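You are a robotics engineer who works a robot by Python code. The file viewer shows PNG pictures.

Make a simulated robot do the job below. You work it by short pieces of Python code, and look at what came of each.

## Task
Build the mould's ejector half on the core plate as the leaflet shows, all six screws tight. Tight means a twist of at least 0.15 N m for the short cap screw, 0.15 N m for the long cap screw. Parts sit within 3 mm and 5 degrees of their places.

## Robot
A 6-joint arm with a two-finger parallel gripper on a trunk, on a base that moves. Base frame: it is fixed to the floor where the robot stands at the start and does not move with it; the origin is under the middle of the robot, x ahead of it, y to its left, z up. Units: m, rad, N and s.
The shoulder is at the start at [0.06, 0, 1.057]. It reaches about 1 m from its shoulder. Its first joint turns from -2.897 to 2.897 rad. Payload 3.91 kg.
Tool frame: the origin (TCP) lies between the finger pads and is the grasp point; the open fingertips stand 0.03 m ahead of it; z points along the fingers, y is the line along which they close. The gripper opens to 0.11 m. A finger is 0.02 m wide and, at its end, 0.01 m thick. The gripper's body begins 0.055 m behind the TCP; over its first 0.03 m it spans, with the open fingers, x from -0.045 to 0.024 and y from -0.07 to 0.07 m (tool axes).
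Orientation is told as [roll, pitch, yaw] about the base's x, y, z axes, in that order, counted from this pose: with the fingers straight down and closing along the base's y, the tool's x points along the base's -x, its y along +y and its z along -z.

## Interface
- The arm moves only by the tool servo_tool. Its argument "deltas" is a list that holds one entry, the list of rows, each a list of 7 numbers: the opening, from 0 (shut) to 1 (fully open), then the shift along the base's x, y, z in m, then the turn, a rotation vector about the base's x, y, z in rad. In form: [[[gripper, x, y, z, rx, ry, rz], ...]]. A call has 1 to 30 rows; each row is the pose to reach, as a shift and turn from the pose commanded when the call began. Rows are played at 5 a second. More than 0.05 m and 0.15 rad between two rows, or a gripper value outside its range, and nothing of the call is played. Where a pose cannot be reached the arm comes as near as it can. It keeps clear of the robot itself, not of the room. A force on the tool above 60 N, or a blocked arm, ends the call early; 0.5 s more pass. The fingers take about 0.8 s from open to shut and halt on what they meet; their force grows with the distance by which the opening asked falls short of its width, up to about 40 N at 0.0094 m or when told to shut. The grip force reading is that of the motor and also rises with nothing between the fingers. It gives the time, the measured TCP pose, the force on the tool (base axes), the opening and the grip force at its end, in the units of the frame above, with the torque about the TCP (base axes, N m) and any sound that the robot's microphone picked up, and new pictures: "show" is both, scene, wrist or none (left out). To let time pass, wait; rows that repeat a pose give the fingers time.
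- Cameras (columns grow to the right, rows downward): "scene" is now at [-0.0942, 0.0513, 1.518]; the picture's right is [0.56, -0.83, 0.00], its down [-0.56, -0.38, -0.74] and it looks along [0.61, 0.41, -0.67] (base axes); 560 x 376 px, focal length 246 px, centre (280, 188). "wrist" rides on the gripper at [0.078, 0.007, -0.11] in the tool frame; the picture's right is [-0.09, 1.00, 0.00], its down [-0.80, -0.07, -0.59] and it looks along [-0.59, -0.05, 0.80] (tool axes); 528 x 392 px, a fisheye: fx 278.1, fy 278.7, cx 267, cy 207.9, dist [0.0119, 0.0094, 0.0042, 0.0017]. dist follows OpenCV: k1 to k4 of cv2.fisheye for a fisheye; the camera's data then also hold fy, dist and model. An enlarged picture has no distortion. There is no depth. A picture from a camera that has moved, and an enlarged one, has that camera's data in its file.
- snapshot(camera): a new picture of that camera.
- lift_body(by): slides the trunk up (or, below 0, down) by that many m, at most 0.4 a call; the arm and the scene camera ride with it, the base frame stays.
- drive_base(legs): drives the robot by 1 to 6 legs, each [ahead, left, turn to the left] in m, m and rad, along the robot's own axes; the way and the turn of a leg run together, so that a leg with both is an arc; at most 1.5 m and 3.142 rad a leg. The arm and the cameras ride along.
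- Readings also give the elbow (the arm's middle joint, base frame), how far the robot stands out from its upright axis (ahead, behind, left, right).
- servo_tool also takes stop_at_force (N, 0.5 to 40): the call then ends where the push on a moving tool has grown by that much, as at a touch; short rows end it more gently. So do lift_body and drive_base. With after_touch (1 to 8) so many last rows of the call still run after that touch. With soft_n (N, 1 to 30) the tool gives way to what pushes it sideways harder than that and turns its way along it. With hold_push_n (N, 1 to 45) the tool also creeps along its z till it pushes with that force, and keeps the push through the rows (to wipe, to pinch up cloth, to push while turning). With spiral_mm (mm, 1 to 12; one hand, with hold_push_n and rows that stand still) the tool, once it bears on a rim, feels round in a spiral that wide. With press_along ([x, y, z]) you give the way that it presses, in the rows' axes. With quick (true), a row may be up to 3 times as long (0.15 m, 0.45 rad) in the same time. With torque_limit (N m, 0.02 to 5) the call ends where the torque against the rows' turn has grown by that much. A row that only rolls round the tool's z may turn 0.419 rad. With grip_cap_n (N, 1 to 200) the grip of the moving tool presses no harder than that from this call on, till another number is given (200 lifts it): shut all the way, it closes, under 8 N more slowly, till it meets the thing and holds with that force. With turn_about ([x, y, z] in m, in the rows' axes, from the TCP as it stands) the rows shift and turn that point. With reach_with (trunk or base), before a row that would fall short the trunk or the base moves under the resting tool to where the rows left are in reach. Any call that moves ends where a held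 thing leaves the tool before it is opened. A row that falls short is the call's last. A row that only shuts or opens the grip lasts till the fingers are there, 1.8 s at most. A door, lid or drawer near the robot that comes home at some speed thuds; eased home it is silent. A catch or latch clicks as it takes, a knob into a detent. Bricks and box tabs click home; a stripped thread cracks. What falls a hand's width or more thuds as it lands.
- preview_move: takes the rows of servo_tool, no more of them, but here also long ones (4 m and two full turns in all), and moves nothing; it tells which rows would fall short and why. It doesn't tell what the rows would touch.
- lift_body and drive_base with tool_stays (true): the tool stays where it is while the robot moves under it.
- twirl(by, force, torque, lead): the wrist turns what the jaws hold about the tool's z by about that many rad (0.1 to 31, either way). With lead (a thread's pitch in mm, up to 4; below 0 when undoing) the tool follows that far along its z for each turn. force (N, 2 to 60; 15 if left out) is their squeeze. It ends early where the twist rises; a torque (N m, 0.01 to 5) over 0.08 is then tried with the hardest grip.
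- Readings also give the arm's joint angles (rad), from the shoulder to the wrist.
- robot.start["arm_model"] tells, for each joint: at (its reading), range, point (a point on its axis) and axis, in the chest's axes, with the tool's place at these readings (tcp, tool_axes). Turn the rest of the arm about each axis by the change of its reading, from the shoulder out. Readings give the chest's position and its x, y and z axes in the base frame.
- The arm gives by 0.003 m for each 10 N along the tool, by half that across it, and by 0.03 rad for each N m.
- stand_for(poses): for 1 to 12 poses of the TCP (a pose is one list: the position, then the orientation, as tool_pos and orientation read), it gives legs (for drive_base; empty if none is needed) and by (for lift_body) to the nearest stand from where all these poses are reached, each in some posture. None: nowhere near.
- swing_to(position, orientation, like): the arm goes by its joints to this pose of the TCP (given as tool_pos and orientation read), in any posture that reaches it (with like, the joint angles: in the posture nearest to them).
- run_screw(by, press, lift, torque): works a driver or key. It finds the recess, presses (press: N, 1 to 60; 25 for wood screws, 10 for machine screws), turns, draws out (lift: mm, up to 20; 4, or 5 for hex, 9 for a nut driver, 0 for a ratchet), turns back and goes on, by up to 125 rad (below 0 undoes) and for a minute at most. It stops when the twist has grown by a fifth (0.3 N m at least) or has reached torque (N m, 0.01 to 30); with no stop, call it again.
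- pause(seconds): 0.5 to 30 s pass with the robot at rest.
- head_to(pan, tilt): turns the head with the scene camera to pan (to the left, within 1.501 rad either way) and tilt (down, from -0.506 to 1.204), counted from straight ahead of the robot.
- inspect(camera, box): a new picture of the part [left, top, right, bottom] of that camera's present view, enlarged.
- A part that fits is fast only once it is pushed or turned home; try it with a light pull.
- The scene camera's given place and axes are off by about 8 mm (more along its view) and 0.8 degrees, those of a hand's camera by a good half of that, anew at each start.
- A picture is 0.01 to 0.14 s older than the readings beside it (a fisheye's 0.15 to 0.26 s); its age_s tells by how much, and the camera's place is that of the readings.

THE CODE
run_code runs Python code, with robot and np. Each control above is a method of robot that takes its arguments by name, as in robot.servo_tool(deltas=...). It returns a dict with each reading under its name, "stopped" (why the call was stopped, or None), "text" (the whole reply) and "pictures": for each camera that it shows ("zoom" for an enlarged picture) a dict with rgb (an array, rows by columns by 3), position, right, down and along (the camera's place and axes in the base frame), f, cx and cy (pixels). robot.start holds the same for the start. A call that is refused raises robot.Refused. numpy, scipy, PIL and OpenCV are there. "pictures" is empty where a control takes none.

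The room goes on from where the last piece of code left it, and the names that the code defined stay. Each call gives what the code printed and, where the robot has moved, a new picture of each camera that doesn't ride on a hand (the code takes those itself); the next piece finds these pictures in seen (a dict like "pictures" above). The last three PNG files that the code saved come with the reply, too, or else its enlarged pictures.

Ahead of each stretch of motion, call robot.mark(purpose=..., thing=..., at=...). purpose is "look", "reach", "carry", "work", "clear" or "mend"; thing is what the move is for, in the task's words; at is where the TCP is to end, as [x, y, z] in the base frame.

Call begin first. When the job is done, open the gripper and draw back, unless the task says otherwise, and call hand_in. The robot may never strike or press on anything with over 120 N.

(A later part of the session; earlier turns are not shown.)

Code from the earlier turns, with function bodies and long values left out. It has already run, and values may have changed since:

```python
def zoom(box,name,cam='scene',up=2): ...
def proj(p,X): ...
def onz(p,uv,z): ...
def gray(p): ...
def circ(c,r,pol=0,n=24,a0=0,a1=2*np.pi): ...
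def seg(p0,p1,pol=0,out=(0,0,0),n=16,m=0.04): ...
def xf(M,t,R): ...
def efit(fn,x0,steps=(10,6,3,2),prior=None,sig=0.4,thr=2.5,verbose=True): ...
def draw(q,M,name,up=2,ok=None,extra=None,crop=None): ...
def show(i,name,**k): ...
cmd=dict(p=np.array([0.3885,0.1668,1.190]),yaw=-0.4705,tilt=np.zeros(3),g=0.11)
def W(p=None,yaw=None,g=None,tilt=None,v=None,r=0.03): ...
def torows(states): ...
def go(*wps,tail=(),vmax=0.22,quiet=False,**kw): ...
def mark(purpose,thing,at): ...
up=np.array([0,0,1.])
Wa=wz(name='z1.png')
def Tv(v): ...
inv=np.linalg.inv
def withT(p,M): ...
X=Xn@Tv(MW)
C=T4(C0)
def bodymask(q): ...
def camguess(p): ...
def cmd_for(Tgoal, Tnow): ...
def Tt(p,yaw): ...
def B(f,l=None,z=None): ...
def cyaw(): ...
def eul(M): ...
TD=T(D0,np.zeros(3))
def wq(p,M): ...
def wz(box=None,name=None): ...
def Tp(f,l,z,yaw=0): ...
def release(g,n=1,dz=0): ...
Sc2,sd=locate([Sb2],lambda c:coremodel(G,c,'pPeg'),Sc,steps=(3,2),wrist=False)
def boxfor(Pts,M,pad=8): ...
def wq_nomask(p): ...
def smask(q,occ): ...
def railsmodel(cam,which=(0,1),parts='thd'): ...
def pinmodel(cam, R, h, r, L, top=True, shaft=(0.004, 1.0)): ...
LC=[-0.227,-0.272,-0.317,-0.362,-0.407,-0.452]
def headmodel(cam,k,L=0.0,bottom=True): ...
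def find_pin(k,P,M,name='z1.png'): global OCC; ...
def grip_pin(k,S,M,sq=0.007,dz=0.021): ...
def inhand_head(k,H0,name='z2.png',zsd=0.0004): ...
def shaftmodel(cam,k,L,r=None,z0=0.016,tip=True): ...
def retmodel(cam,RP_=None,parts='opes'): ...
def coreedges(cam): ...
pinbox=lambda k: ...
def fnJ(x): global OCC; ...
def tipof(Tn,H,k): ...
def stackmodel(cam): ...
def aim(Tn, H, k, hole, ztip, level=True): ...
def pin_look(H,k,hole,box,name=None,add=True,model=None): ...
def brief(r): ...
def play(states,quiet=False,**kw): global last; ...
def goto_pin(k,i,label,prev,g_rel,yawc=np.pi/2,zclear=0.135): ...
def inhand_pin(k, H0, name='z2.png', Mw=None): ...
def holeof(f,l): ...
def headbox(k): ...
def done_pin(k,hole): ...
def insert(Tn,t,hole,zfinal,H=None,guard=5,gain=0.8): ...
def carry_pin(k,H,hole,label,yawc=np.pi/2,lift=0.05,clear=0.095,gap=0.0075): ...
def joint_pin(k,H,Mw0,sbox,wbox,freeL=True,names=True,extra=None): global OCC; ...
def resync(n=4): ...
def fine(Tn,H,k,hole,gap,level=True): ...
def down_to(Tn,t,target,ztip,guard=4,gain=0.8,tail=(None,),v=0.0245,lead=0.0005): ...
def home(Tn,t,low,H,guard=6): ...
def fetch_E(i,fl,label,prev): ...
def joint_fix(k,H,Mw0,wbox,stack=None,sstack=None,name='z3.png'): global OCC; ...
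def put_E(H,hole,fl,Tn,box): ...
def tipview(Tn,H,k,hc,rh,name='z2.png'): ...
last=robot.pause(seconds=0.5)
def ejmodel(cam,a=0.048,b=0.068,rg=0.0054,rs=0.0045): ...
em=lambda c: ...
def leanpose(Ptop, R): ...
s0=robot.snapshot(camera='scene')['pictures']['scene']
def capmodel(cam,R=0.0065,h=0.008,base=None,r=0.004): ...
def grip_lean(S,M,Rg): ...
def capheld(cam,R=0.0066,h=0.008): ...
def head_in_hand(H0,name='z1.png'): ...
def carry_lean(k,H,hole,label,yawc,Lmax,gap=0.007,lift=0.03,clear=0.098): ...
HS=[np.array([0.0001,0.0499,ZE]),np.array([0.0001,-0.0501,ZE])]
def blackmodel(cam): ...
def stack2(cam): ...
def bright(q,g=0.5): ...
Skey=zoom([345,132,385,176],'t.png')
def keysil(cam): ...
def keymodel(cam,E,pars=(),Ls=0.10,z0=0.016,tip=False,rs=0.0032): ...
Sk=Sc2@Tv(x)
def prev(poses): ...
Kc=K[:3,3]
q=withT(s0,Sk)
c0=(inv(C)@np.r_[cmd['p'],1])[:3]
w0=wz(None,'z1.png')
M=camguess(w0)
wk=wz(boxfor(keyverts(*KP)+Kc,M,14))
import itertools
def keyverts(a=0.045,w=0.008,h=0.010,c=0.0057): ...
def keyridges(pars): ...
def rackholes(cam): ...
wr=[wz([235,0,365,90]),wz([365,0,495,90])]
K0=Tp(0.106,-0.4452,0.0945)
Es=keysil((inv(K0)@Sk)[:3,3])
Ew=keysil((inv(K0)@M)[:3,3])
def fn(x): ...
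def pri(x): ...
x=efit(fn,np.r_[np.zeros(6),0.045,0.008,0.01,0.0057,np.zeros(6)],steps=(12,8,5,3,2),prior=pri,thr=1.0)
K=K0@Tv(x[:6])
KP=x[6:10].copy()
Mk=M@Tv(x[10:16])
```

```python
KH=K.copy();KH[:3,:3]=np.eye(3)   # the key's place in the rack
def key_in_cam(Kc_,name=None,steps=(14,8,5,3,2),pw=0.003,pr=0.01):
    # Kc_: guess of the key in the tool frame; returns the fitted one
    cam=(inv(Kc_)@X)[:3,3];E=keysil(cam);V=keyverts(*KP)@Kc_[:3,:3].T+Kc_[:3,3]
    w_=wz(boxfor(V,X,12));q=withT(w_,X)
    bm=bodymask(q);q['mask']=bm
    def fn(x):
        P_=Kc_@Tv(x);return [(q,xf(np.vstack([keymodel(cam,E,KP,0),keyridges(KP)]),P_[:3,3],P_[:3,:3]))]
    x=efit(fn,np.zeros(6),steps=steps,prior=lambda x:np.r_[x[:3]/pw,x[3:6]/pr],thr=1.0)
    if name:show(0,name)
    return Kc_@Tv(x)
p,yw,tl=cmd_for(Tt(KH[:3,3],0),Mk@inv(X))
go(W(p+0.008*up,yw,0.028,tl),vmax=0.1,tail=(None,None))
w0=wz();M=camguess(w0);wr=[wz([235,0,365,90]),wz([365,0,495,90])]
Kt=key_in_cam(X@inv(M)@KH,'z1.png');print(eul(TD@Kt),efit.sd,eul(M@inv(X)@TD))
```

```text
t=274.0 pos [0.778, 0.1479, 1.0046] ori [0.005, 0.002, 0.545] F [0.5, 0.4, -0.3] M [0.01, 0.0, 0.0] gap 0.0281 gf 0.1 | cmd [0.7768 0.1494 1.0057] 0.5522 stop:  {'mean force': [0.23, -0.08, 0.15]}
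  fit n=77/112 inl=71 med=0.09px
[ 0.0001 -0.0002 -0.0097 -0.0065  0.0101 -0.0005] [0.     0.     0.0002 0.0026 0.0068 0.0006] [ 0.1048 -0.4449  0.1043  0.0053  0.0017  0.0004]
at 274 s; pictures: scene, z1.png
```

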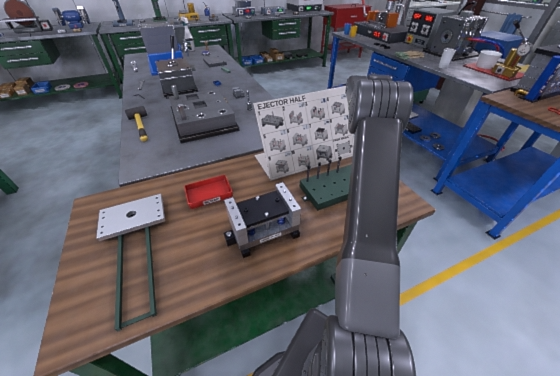

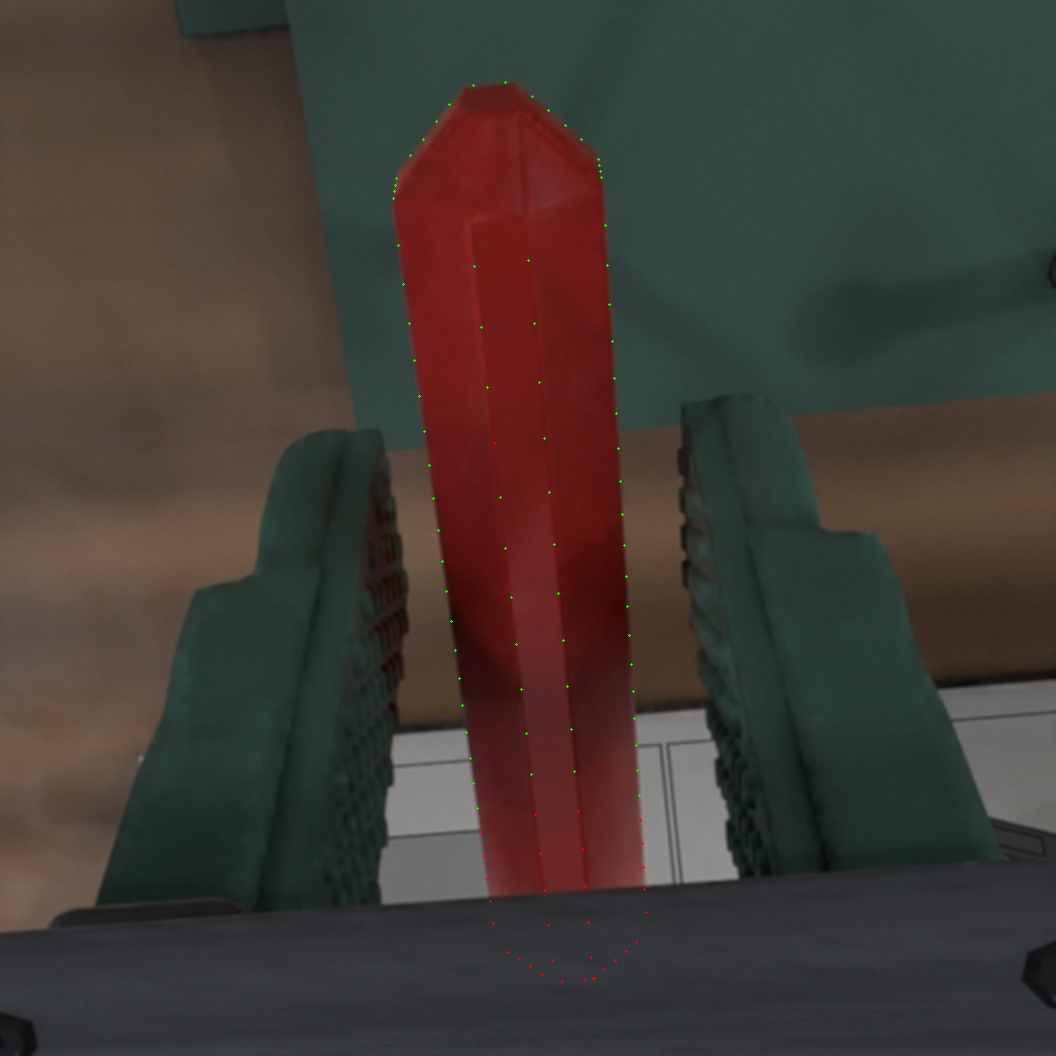

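```python
go(W(cmd['p']-0.008*up+C[:3,:3]@np.array([0.0002,0,0]),g=0.021),vmax=0.06,tail=(0,0,0))
w0=wz();M=camguess(w0);OCC=[]
wr=[wz([300,0,430,90]),wz([400,0,528,100])]
def fn(x):
    Mw=M@Tv(x);return [(withT(wq_nomask(w_),Mw),rackholes(0)) for w_ in wr]
Kt=key_in_cam(X@inv(M)@KH,'z1.png');print(eul(TD@Kt),efit.sd,eul(M@inv(X)@TD))
Kgrip=dict(cmd=dict(cmd),last={k:last[k] for k in ('tool_pos','orientation')},M=M.copy(),Kt=Kt.copy(),w=w0)
draw(w0,None,'z2.png')
```

```text
t=275.6 pos [0.778, 0.1483, 0.9983] ori [0.003, -0.005, 0.546] F [0.5, -0.2, 0.0] M [-0.01, -0.04, -0.01] gap 0.0152 gf 39.8 | cmd [0.777  0.1495 0.9977] 0.5522 stop:  {'mean force': [0.11, -0.01, -0.26]}
  fit n=54/108 inl=48 med=0.21px
[-0.     -0.0001 -0.0016 -0.0087  0.008  -0.001 ] [0.0001 0.     0.0003 0.0031 0.0091 0.0012] [ 0.105  -0.4454  0.0976  0.001  -0.0049  0.0009]
at 276 s; pictures: scene, z1.png, z2.png
```

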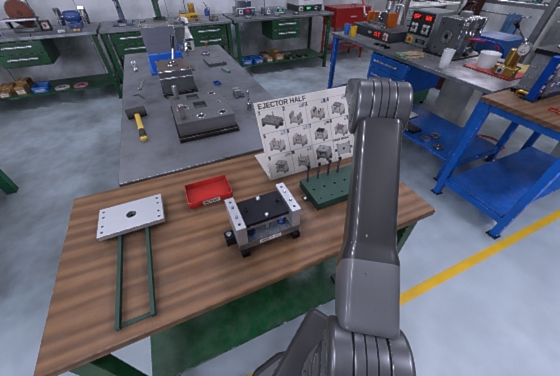

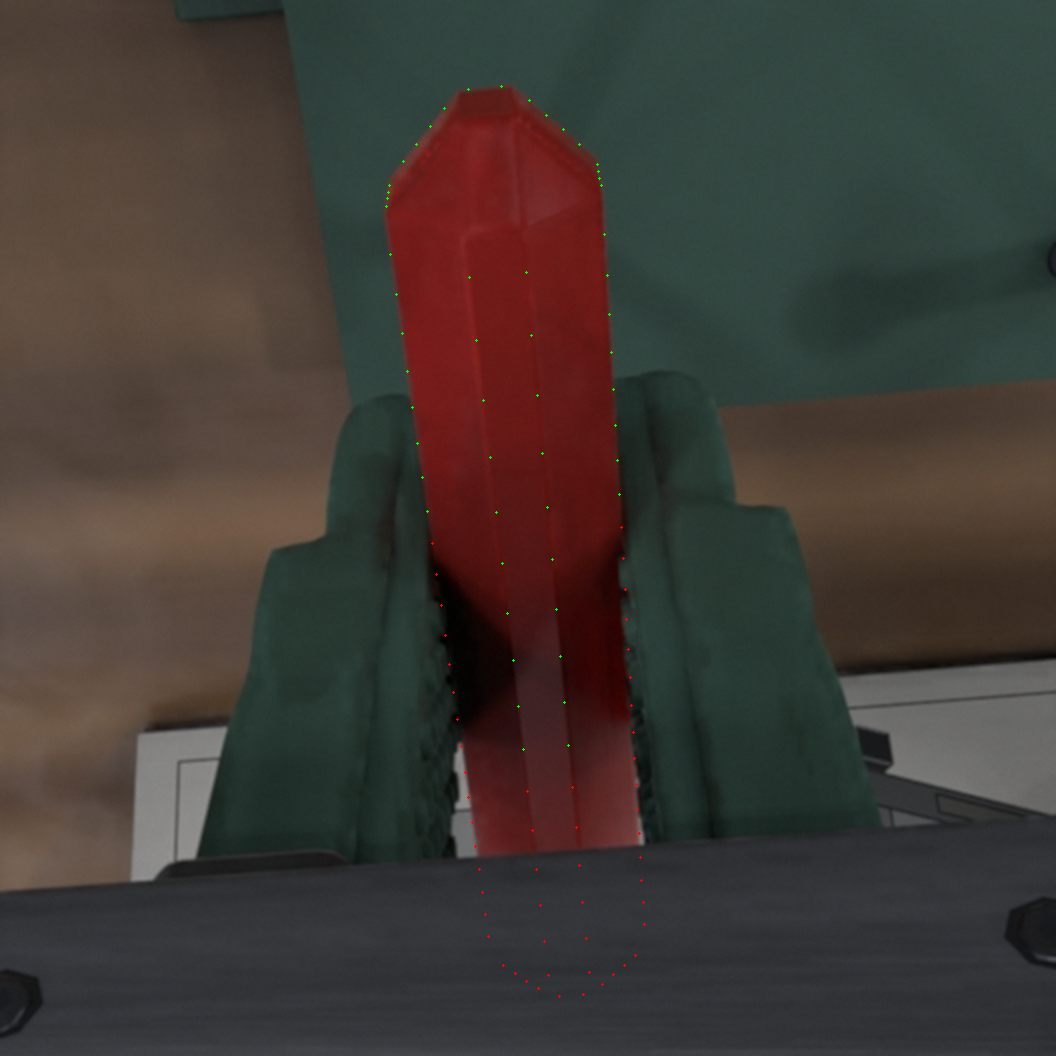

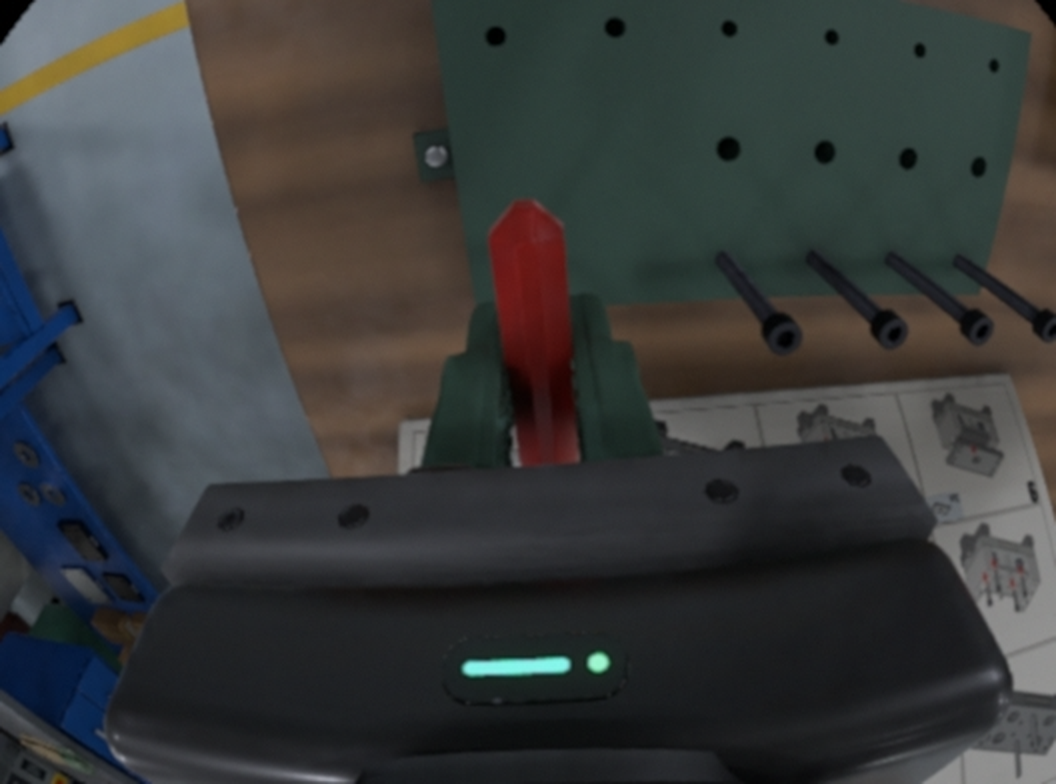

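```python
def look_rack(name=None,holes=None):
    w0=wz();M0=camguess(w0);mdl=(holes or rackholes)(0);uv=proj(withT(Wa,M0),mdl[:,:3])
    lo=np.maximum(uv.min(0)-10,0);hi=np.minimum(uv.max(0)+10,[528,392]);mid=(lo[0]+hi[0])/2
    ws_=[wz([lo[0],lo[1],mid+4,hi[1]]),wz([mid-4,lo[1],hi[0],hi[1]])]
    def fn(x):
        Mw=M0@Tv(x);return [(withT(wq_nomask(w_),Mw),mdl) for w_ in ws_]
    x=efit(fn,np.zeros(6),steps=(10,6,3,2),prior=lambda x:np.r_[x[:3]/0.0015,x[3:6]/0.003],thr=1.0)
    if name:show(0,name)
    M=M0@Tv(x);Tn=M@inv(X);print('  tool in core',eul(Tn@TD),'sd',efit.sd.round(4));return M,Tn
M,Tn=look_rack('z1.png');Kgrip['Tn']=Tn.copy()
Kt=inv(Tn)@KH;print('key in tool from the rack',eul(TD@Kt),'tip',(TD@Kt@[0,0,-0.14,1]))
# height of the screws' heads, from the scene picture
Sm=zoom([232,186,292,226],'t.png');gray(Sm);Smould=zoom([218,176,308,256],'t.png');gray(Smould)
def fn(x):
    M_=Sc2@Tv(x[:6]);o=[]
    for j in (0,1):
        P_=np.r_[HS[j][:2],x[6+j]];o.append(xf(capmodel(M_[:3,3]-P_,0.0065),P_,np.eye(3)))
    return [(withT(Smould,M_),np.vstack([railsmodel(M_[:3,3],parts='thv'),blackmodel(0)[:40]])),(withT(Sm,M_),np.vstack(o))]
x=efit(fn,np.r_[np.zeros(6),0.073,0.073],steps=(8,4,3,2),prior=lambda x:np.r_[x[:3]/0.002,x[3:6]/0.003],thr=1.0);print(x);show(1,'z2.png')
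```

```text
fit n=137/240 inl=118 med=0.16px
  tool in core [ 0.1048 -0.4445  0.0964  0.0002 -0.0054  0.0002] sd [0.0001 0.0003 0.0002 0.0012 0.0006 0.0005]
key in tool from the rack [ 0.0005 -0.0002 -0.0023 -0.0002  0.0054 -0.0002] tip [-0.0002 -0.0002 -0.1423  1.    ]
  fit n=423/464 inl=382 med=0.20px
[-0.0005 -0.0026  0.001  -0.0033  0.0021 -0.0007  0.073   0.074 ]
at 276 s; pictures: z1.png, t.png, z2.png
```

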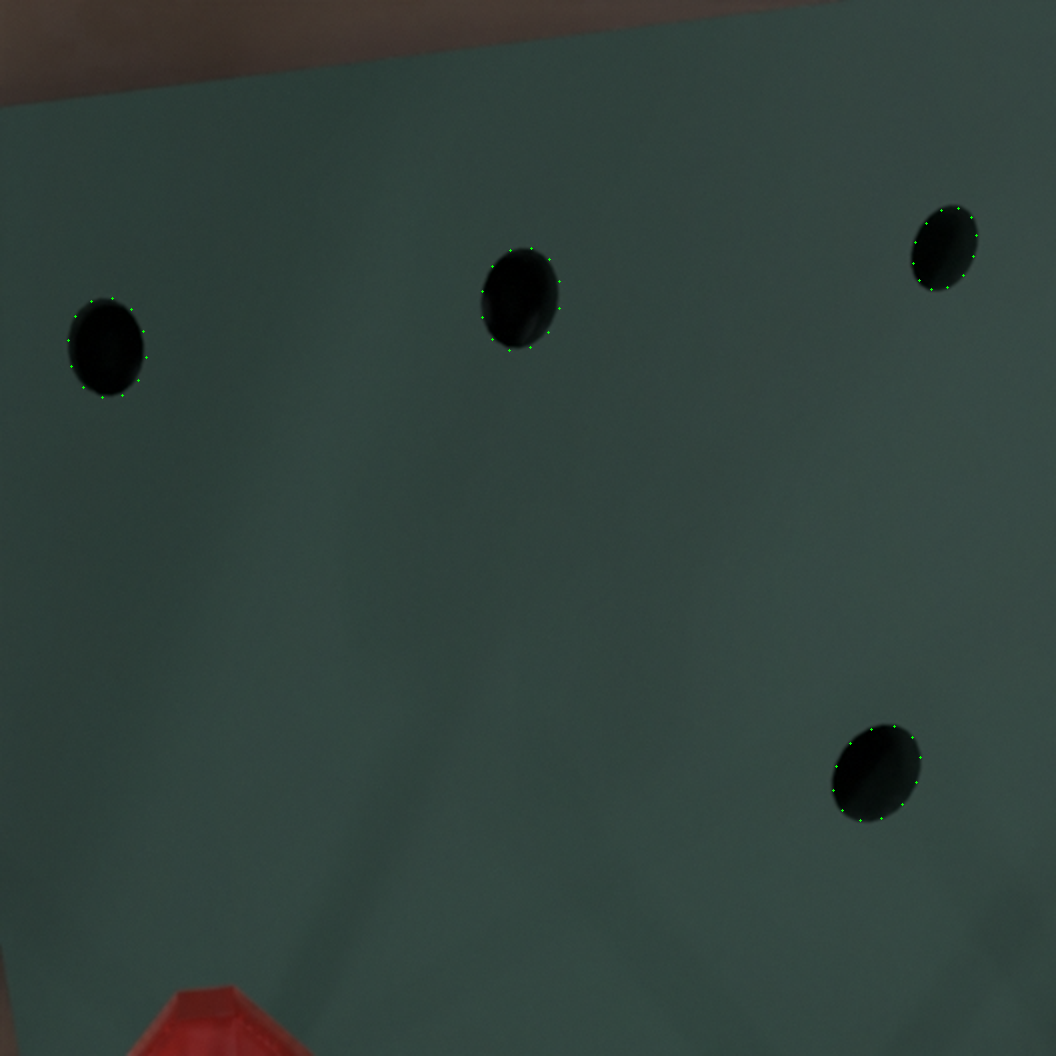

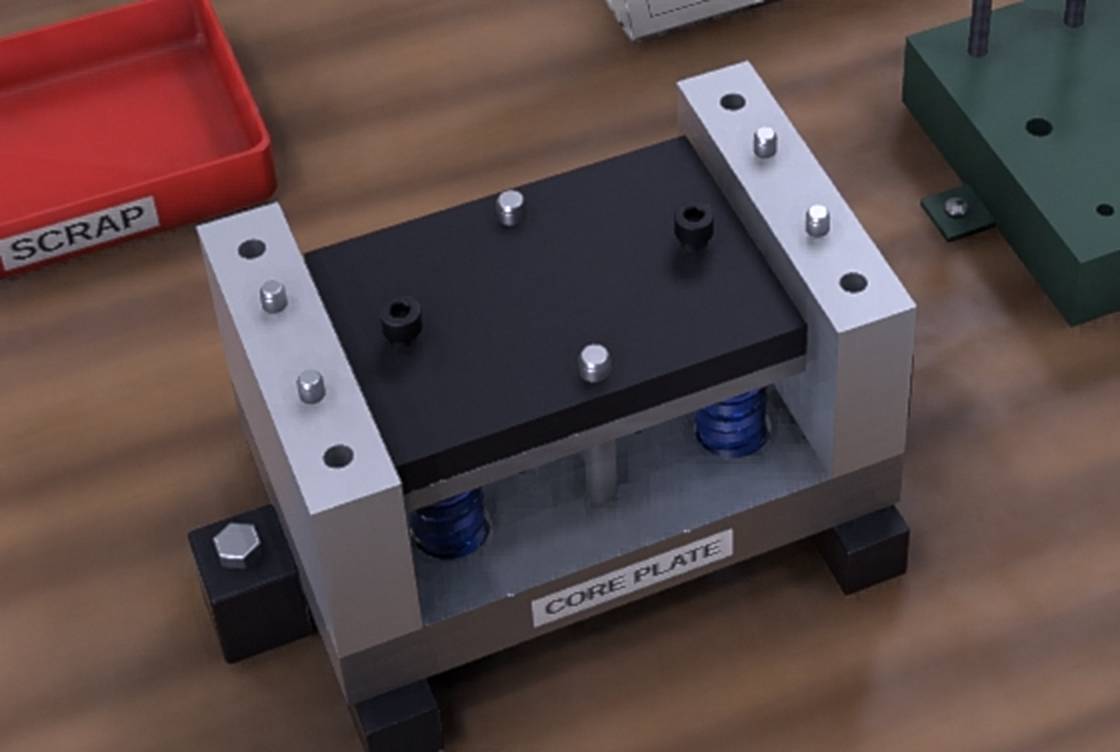

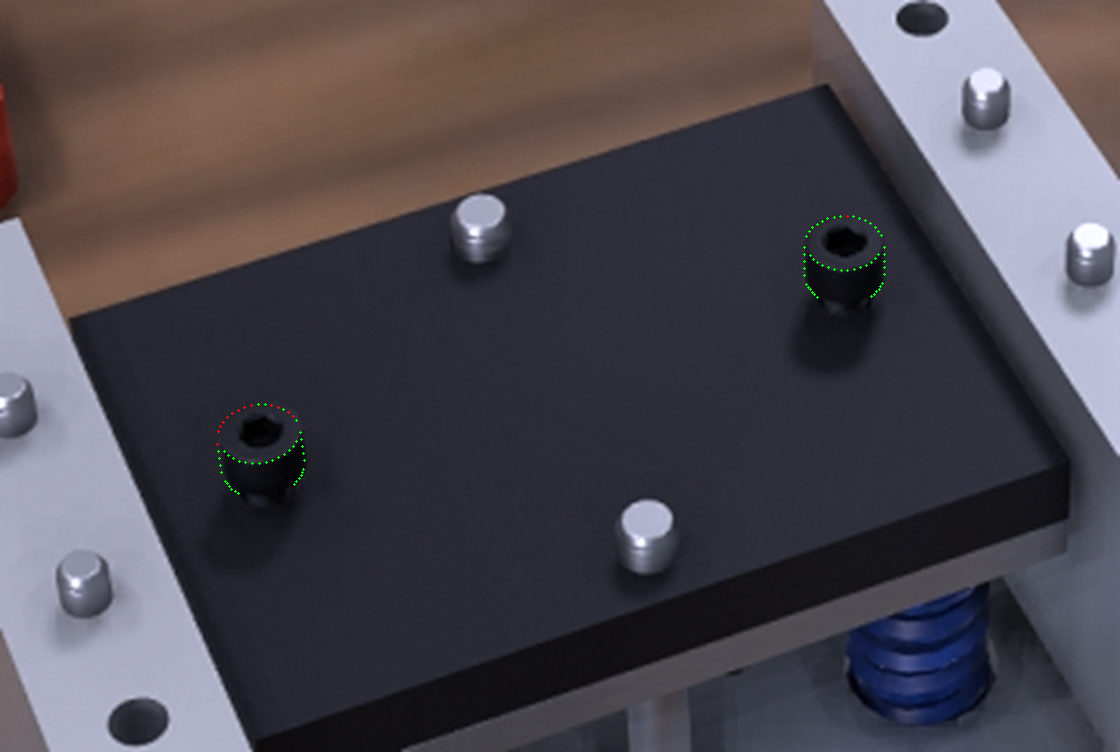

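```python
HK=Kt.copy();c0=cmd['p'].copy()
mark('carry','hex key',B(HS[0][0],HS[0][1],0.222))
go(W(c0+0.04*up,v=0.07,r=0.005),W(c0+0.10*up,r=0.04),W(B(0.07,-0.30,0.246),cyaw(),tilt=np.zeros(3),r=0.06),W(B(HS[0][0],HS[0][1],0.246),r=0.012),W(B(HS[0][0],HS[0][1],0.228)),tail=(None,None))
w0=wz(None,'z1.png');zoom([222,140,292,226],'z2.png');St=zoom([238,192,258,216],'z3.png');
```

```text
t=279.9 pos [0.4314, 0.5182, 1.1279] ori [0.009, 0.005, 0.535] F [-0.3, 0.8, -0.6] M [-0.01, -0.02, 0.01] gap 0.0152 gf 39.6 | cmd [0.4317 0.518  1.1287] 0.5444 stop:  {'mean force': [0.3, -0.14, -0.5]}
at 280 s; pictures: scene, z1.png, z2.png, z3.png
```

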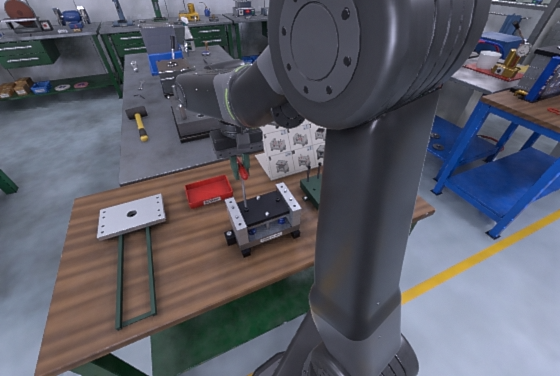

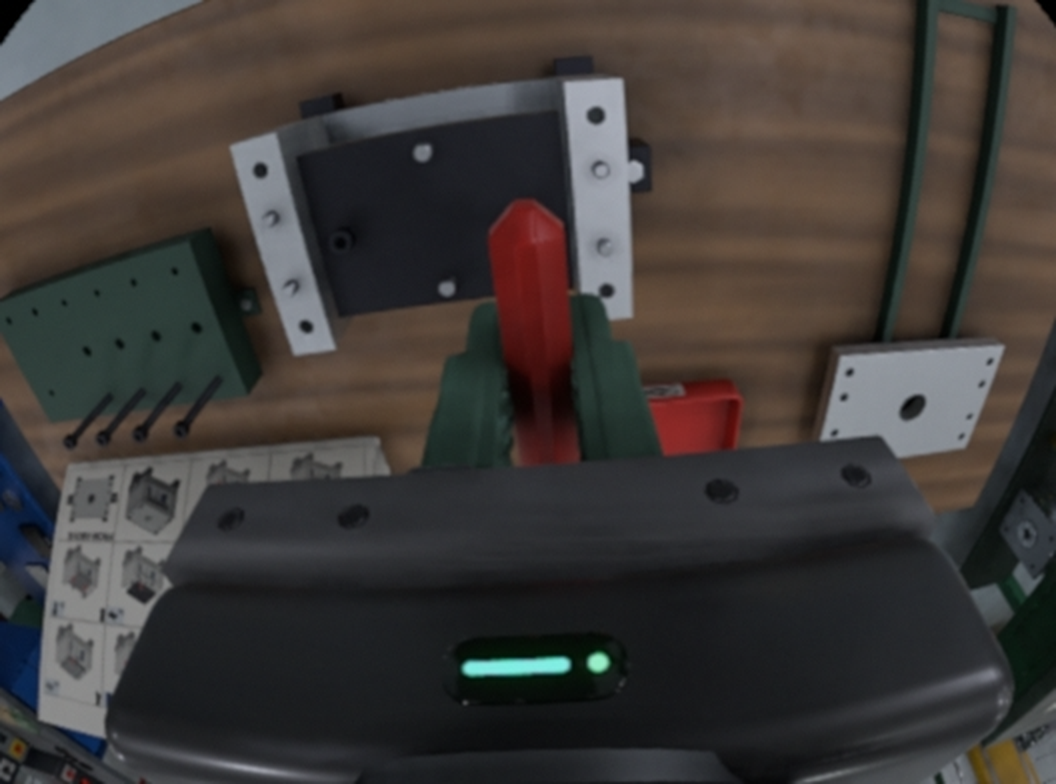

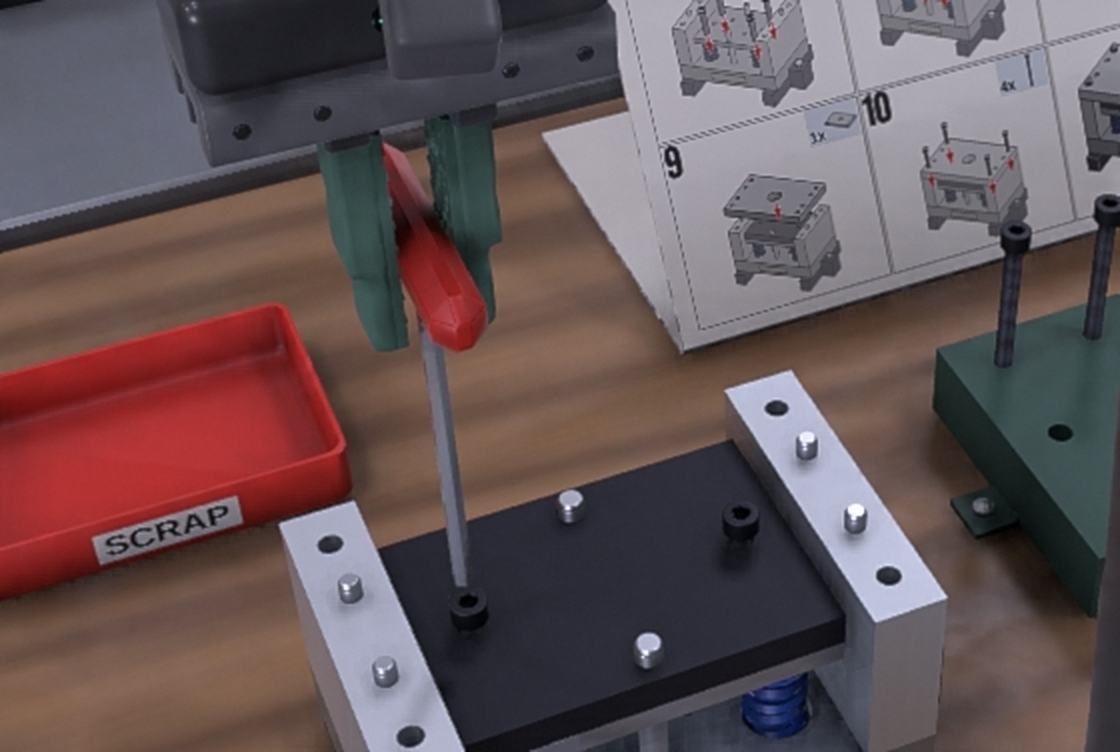

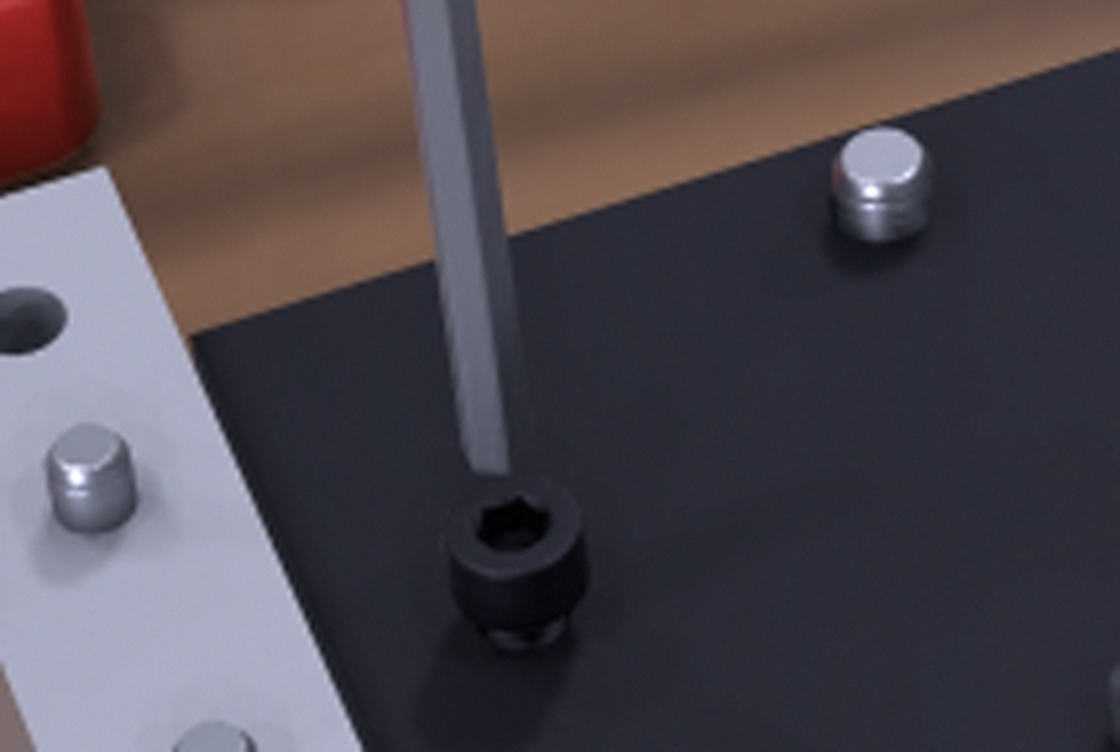

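```python
def hexverts(phi,r=0.003/np.cos(np.pi/6)): 
    a=phi+np.arange(6)*np.pi/3;return np.c_[r*np.cos(a),r*np.sin(a),np.zeros(6)]
def hexshaft(cam,L,phi,z0=0.04,idx=None):
    V=hexverts(phi);a=np.arctan2(cam[1],cam[0]);s=V@[-np.sin(a),np.cos(a),0];d=V@[np.cos(a),np.sin(a),0]
    i,j=np.argmax(s),np.argmin(s);o=[seg(V[k]+[0,0,-z0],V[k]+[0,0,-L+0.002],0,V[k],24,0) for k in (i,j)]
    nrm=[(k,(V[k]+V[(k+1)%6])@[np.cos(a),np.sin(a),0]) for k in range(6)];nrm.sort(key=lambda e:-e[1])
    for k,_ in nrm[:2]:o.append(seg(V[k]+[0,0,-L],V[(k+1)%6]+[0,0,-L],0,V[k]+V[(k+1)%6],4,0.25))
    return np.vstack(o)
def keyboxes(Kw): return [(Kw,(-0.046,-0.009,-0.011),(0.046,0.009,0.011)),(Kw,(-0.005,-0.005,-0.15),(0.005,0.005,0))]
def key_fix(HK,L,head,stack,sstack,freeL=False,wbox=(100,20,330,190),names=('z1.png','z2.png'),phi=0.0,fithead=True,pk=0.006,steps=(8,5,3,2)):
    global OCC
    w0=wz();M0=camguess(w0);Wb=wz(list(wbox));camw=(inv(HK)@X)[:3,3];Ew=keysil(camw)
    Wk=wz(boxfor(keyverts(*KP)@HK[:3,:3].T+HK[:3,3],X,12));qk=withT(Wk,X);qk['mask']=bodymask(qk)
    Kw0=M0@inv(X)@HK;Smould=zoom([218,170,308,250],'t.png');gray(Smould)
    sc=withT(s0,Sc2);uv=proj(sc,np.array([(Kw0@[0,0,-L,1])[:3],(Kw0@[0,0,-0.03,1])[:3]]))
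    Ss=zoom([uv[:,0].min()-8,uv[1,1]-2,uv[:,0].max()+8,uv[0,1]+8],'t.png');gray(Ss)
    def un(x): return M0@Tv(x[:6]),Sc2@Tv(x[6:12]),HK@Tv(x[12:18]),x[18],head+x[19:22]
    def fn(x):
        global OCC
        Mw,Ms,Hk,L_,hd=un(x);Kw=Mw@inv(X)@Hk;OCC=keyboxes(Kw);cs=(inv(Kw)@Ms)[:3,3]
        o=[(wq(Wb,Mw),stack(Mw[:3,3])),(smask(withT(Smould,Ms),OCC),sstack(Ms[:3,3])),(qk,xf(np.vstack([keymodel(camw,Ew,KP,0),keyridges(KP)]),Hk[:3,3],Hk[:3,:3])),
           (withT(Ss,Ms),xf(hexshaft(cs,L_,phi),Kw[:3,3],Kw[:3,:3]))]
        if fithead:o.append((smask(withT(Ss,Ms),[(Kw,(-0.004,-0.004,-L_),(0.004,0.004,0))]),xf(capmodel(Ms[:3,3]-hd,0.0065),hd,np.eye(3))))
        return o
    pri=lambda x:np.r_[x[:3]/0.0015,x[3:6]/0.003,x[6:9]/0.002,x[9:12]/0.003,x[12:15]/0.0004,x[15:18]/pk,(x[18]-L)/(0.01 if freeL else 0.0001),x[19:21]/0.0003,x[21]/0.002]
    x=efit(fn,np.r_[np.zeros(18),L,np.zeros(3)],steps=steps,prior=pri,thr=1.0)
    Mw,Ms,Hk,L_,hd=un(x);Tn=Mw@inv(X);tip=(Tn@Hk@[0,0,-L_,1])[:3]
    if names[0]:show(0,names[0])
    if names[1]:
        q=efit.V[3][0];draw(bright(q,0.6),np.vstack([v[1] for v in efit.V[3:]]),names[1],ok=np.concatenate([a[2] for a in efit.A[3:]]))
    print('  tool',eul(Tn@TD),'\n  key in tool',eul(TD@Hk),'tip in tool',(Hk@[0,0,-L_,1])[:3],'L',round(L_,4),'\n  head',hd,'tip-head',((tip-hd)*1e3).round(2),'lean',(Tn@Hk)[:2,2])
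    return Tn,Hk,L_,hd,tip
def stack3(cam): return np.vstack([blackmodel(cam)[:40],blackmodel(cam)[72:],railsmodel(cam,parts='th')])
def sstack3(cam): return np.vstack([blackmodel(cam)[:40],blackmodel(cam)[72:],railsmodel(cam,parts='thv')])
for phi in (0,np.pi/6):
    res=key_fix(HK,0.141,np.r_[HS[0][:2],0.0735],stack3,sstack3,True,names=('z1.png','z2.png' if phi==0 else 'z3.png'),phi=phi,pk=0.002)
```

```text
fit n=738/912 inl=689 med=0.23px
  tool [ 0.0008  0.0523  0.2257 -0.0031  0.0119 -0.0106] 
  key in tool [-0.0001  0.0002 -0.0012  0.0087  0.0038  0.0034] tip in tool [0.0006 0.0014 0.1405] L 0.1393 
  head [0.0001 0.0501 0.073 ] tip-head [-1.67  3.21 12.28] lean [ 0.0157 -0.0057]
  fit n=739/912 inl=693 med=0.23px
  tool [ 0.0008  0.0524  0.2257 -0.0034  0.012  -0.0106] 
  key in tool [-0.0001  0.0002 -0.0012  0.0093  0.0037  0.0034] tip in tool [0.0006 0.0014 0.1392] L 0.138 
  head [0.0001 0.0501 0.073 ] tip-head [-1.62  3.3  13.51] lean [ 0.0157 -0.0061]
at 280 s; pictures: t.png, z1.png, z3.png
```

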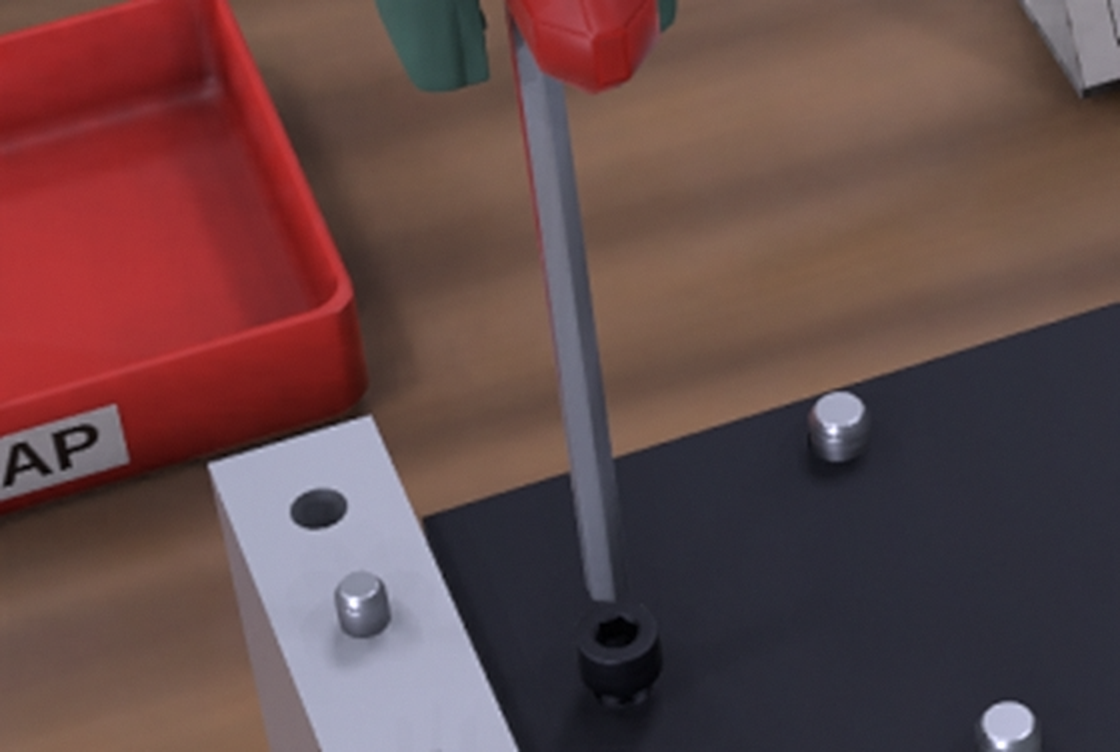

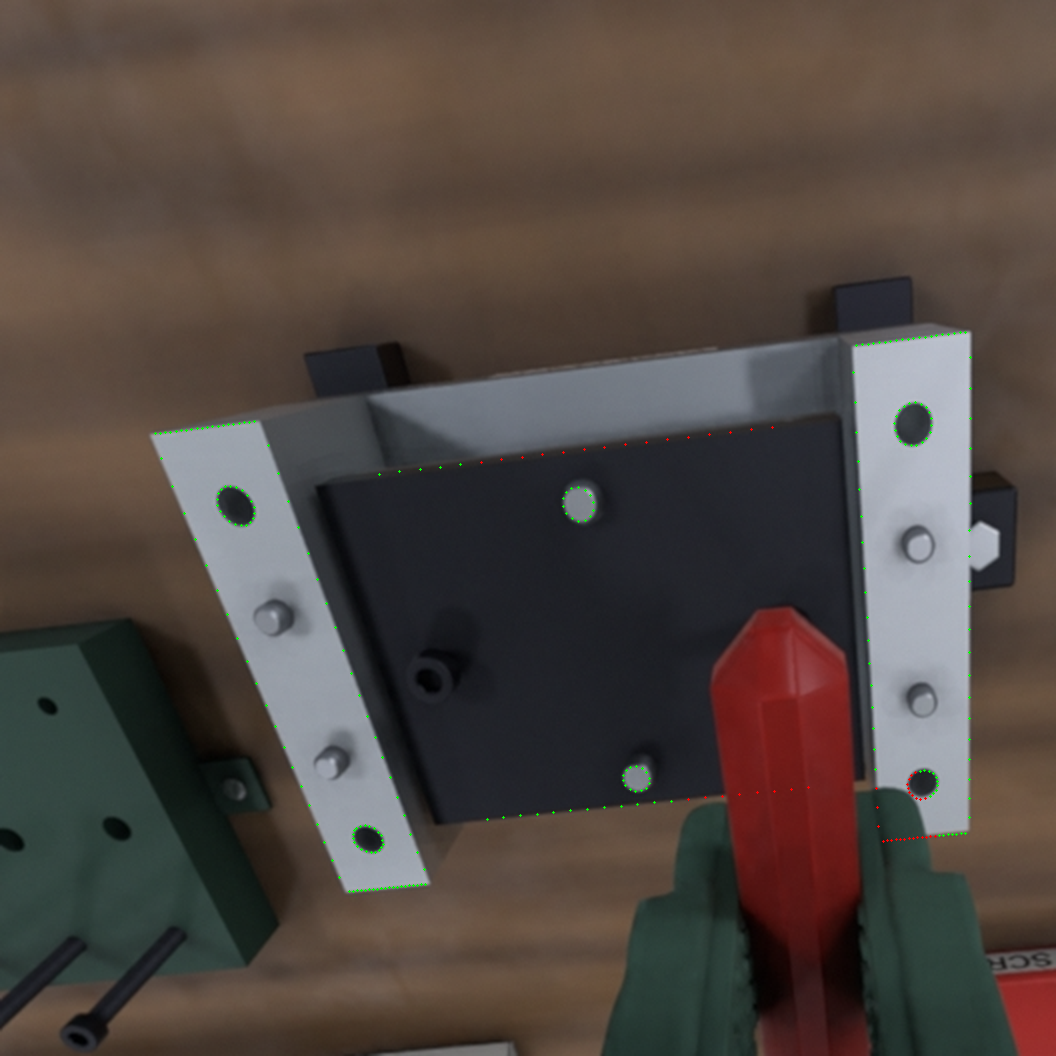

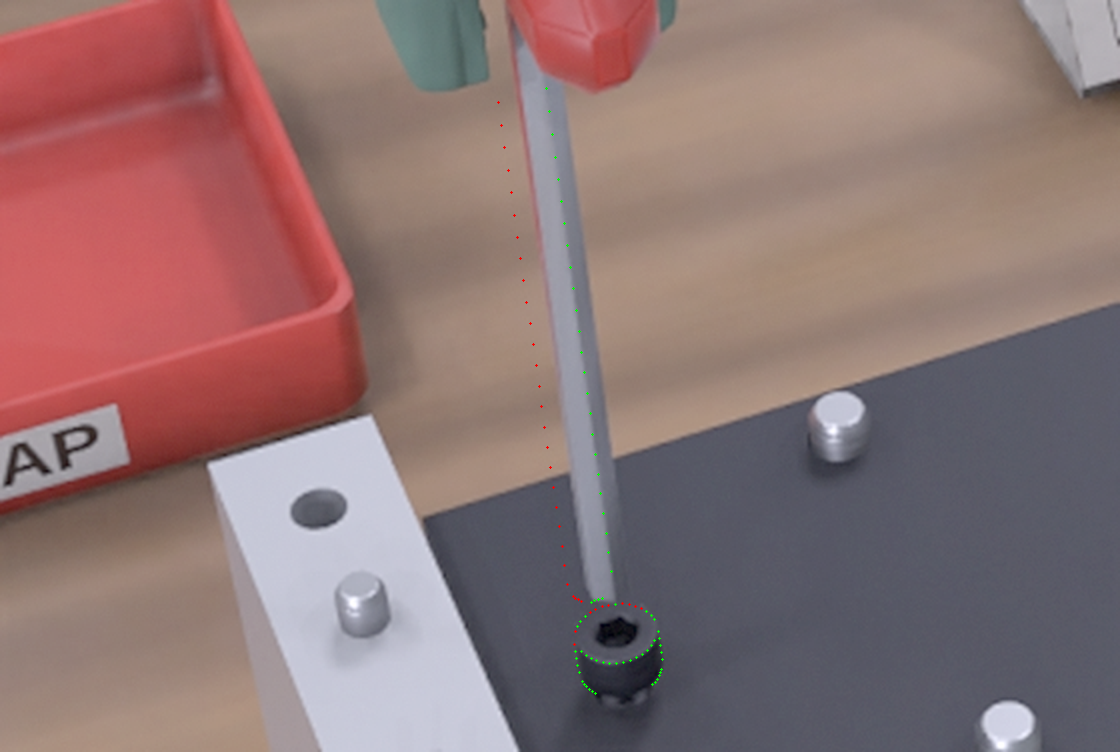

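```python
def stack3(cam): return np.vstack([blackmodel(cam)[72:],railsmodel(cam,parts='th')])
w0=wz();M0=camguess(w0);print(eul(M0@inv(X)@TD))
Wb=wz([100,20,330,190]);OCC=keyboxes(M0@inv(X)@HK)
def fn(x):
    Mw=M0@Tv(x);return [(wq(Wb,Mw),stack3(Mw[:3,3]))]
x=efit(fn,np.zeros(6),steps=(8,5,3,2),prior=lambda x:np.r_[x[:3]/0.0015,x[3:6]/0.003],thr=1.5);Mw=M0@Tv(x);print(eul(Mw@inv(X)@TD),efit.sd);show(0,'z1.png')
Smould=zoom([218,170,308,250],'t.png');gray(Smould)
def fn(x):
    Ms=Sc2@Tv(x);return [(smask(withT(Smould,Ms),OCC),sstack3(Ms[:3,3]))]
x=efit(fn,np.zeros(6),steps=(8,5,3,2),prior=lambda x:np.r_[x[:3]/0.002,x[3:6]/0.003],thr=1.5);Ms=Sc2@Tv(x);print(x,efit.sd);show(0,'z2.png')
print('chest',last['chest position'],'scene given',seen['scene']['position'] if 'scene' in seen else None, s0['position'])
Ss=zoom([228,150,262,214],'t.png');gray(Ss);Kw=Mw@inv(X)@HK;cs=(inv(Kw)@Ms)[:3,3]
draw(bright(withT(Ss,Ms),0.6),xf(np.vstack([hexshaft(cs,0.14,0),keymodel(cs,keysil(cs),KP,0)]),Kw[:3,3],Kw[:3,:3]),'z3.png')
```

```text
[-0.0002  0.0513  0.2272  0.0095  0.006  -0.0095]
  fit n=242/268 inl=238 med=0.19px
[ 0.0003  0.0505  0.2268  0.0073  0.0094 -0.0097] [0.0003 0.0003 0.0001 0.0011 0.0009 0.0006]
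  fit n=355/388 inl=339 med=0.18px
[-0.0018 -0.0008 -0.0004 -0.0016  0.0021 -0.0014] [0.0005 0.0005 0.0002 0.0006 0.0006 0.0003]
chest [0.0162, 0.2745, 1.0555] scene given [-0.0445  0.3625  1.518 ] [-0.0428  0.3607  1.5182]
at 280 s; pictures: z2.png, t.png, z3.png
```

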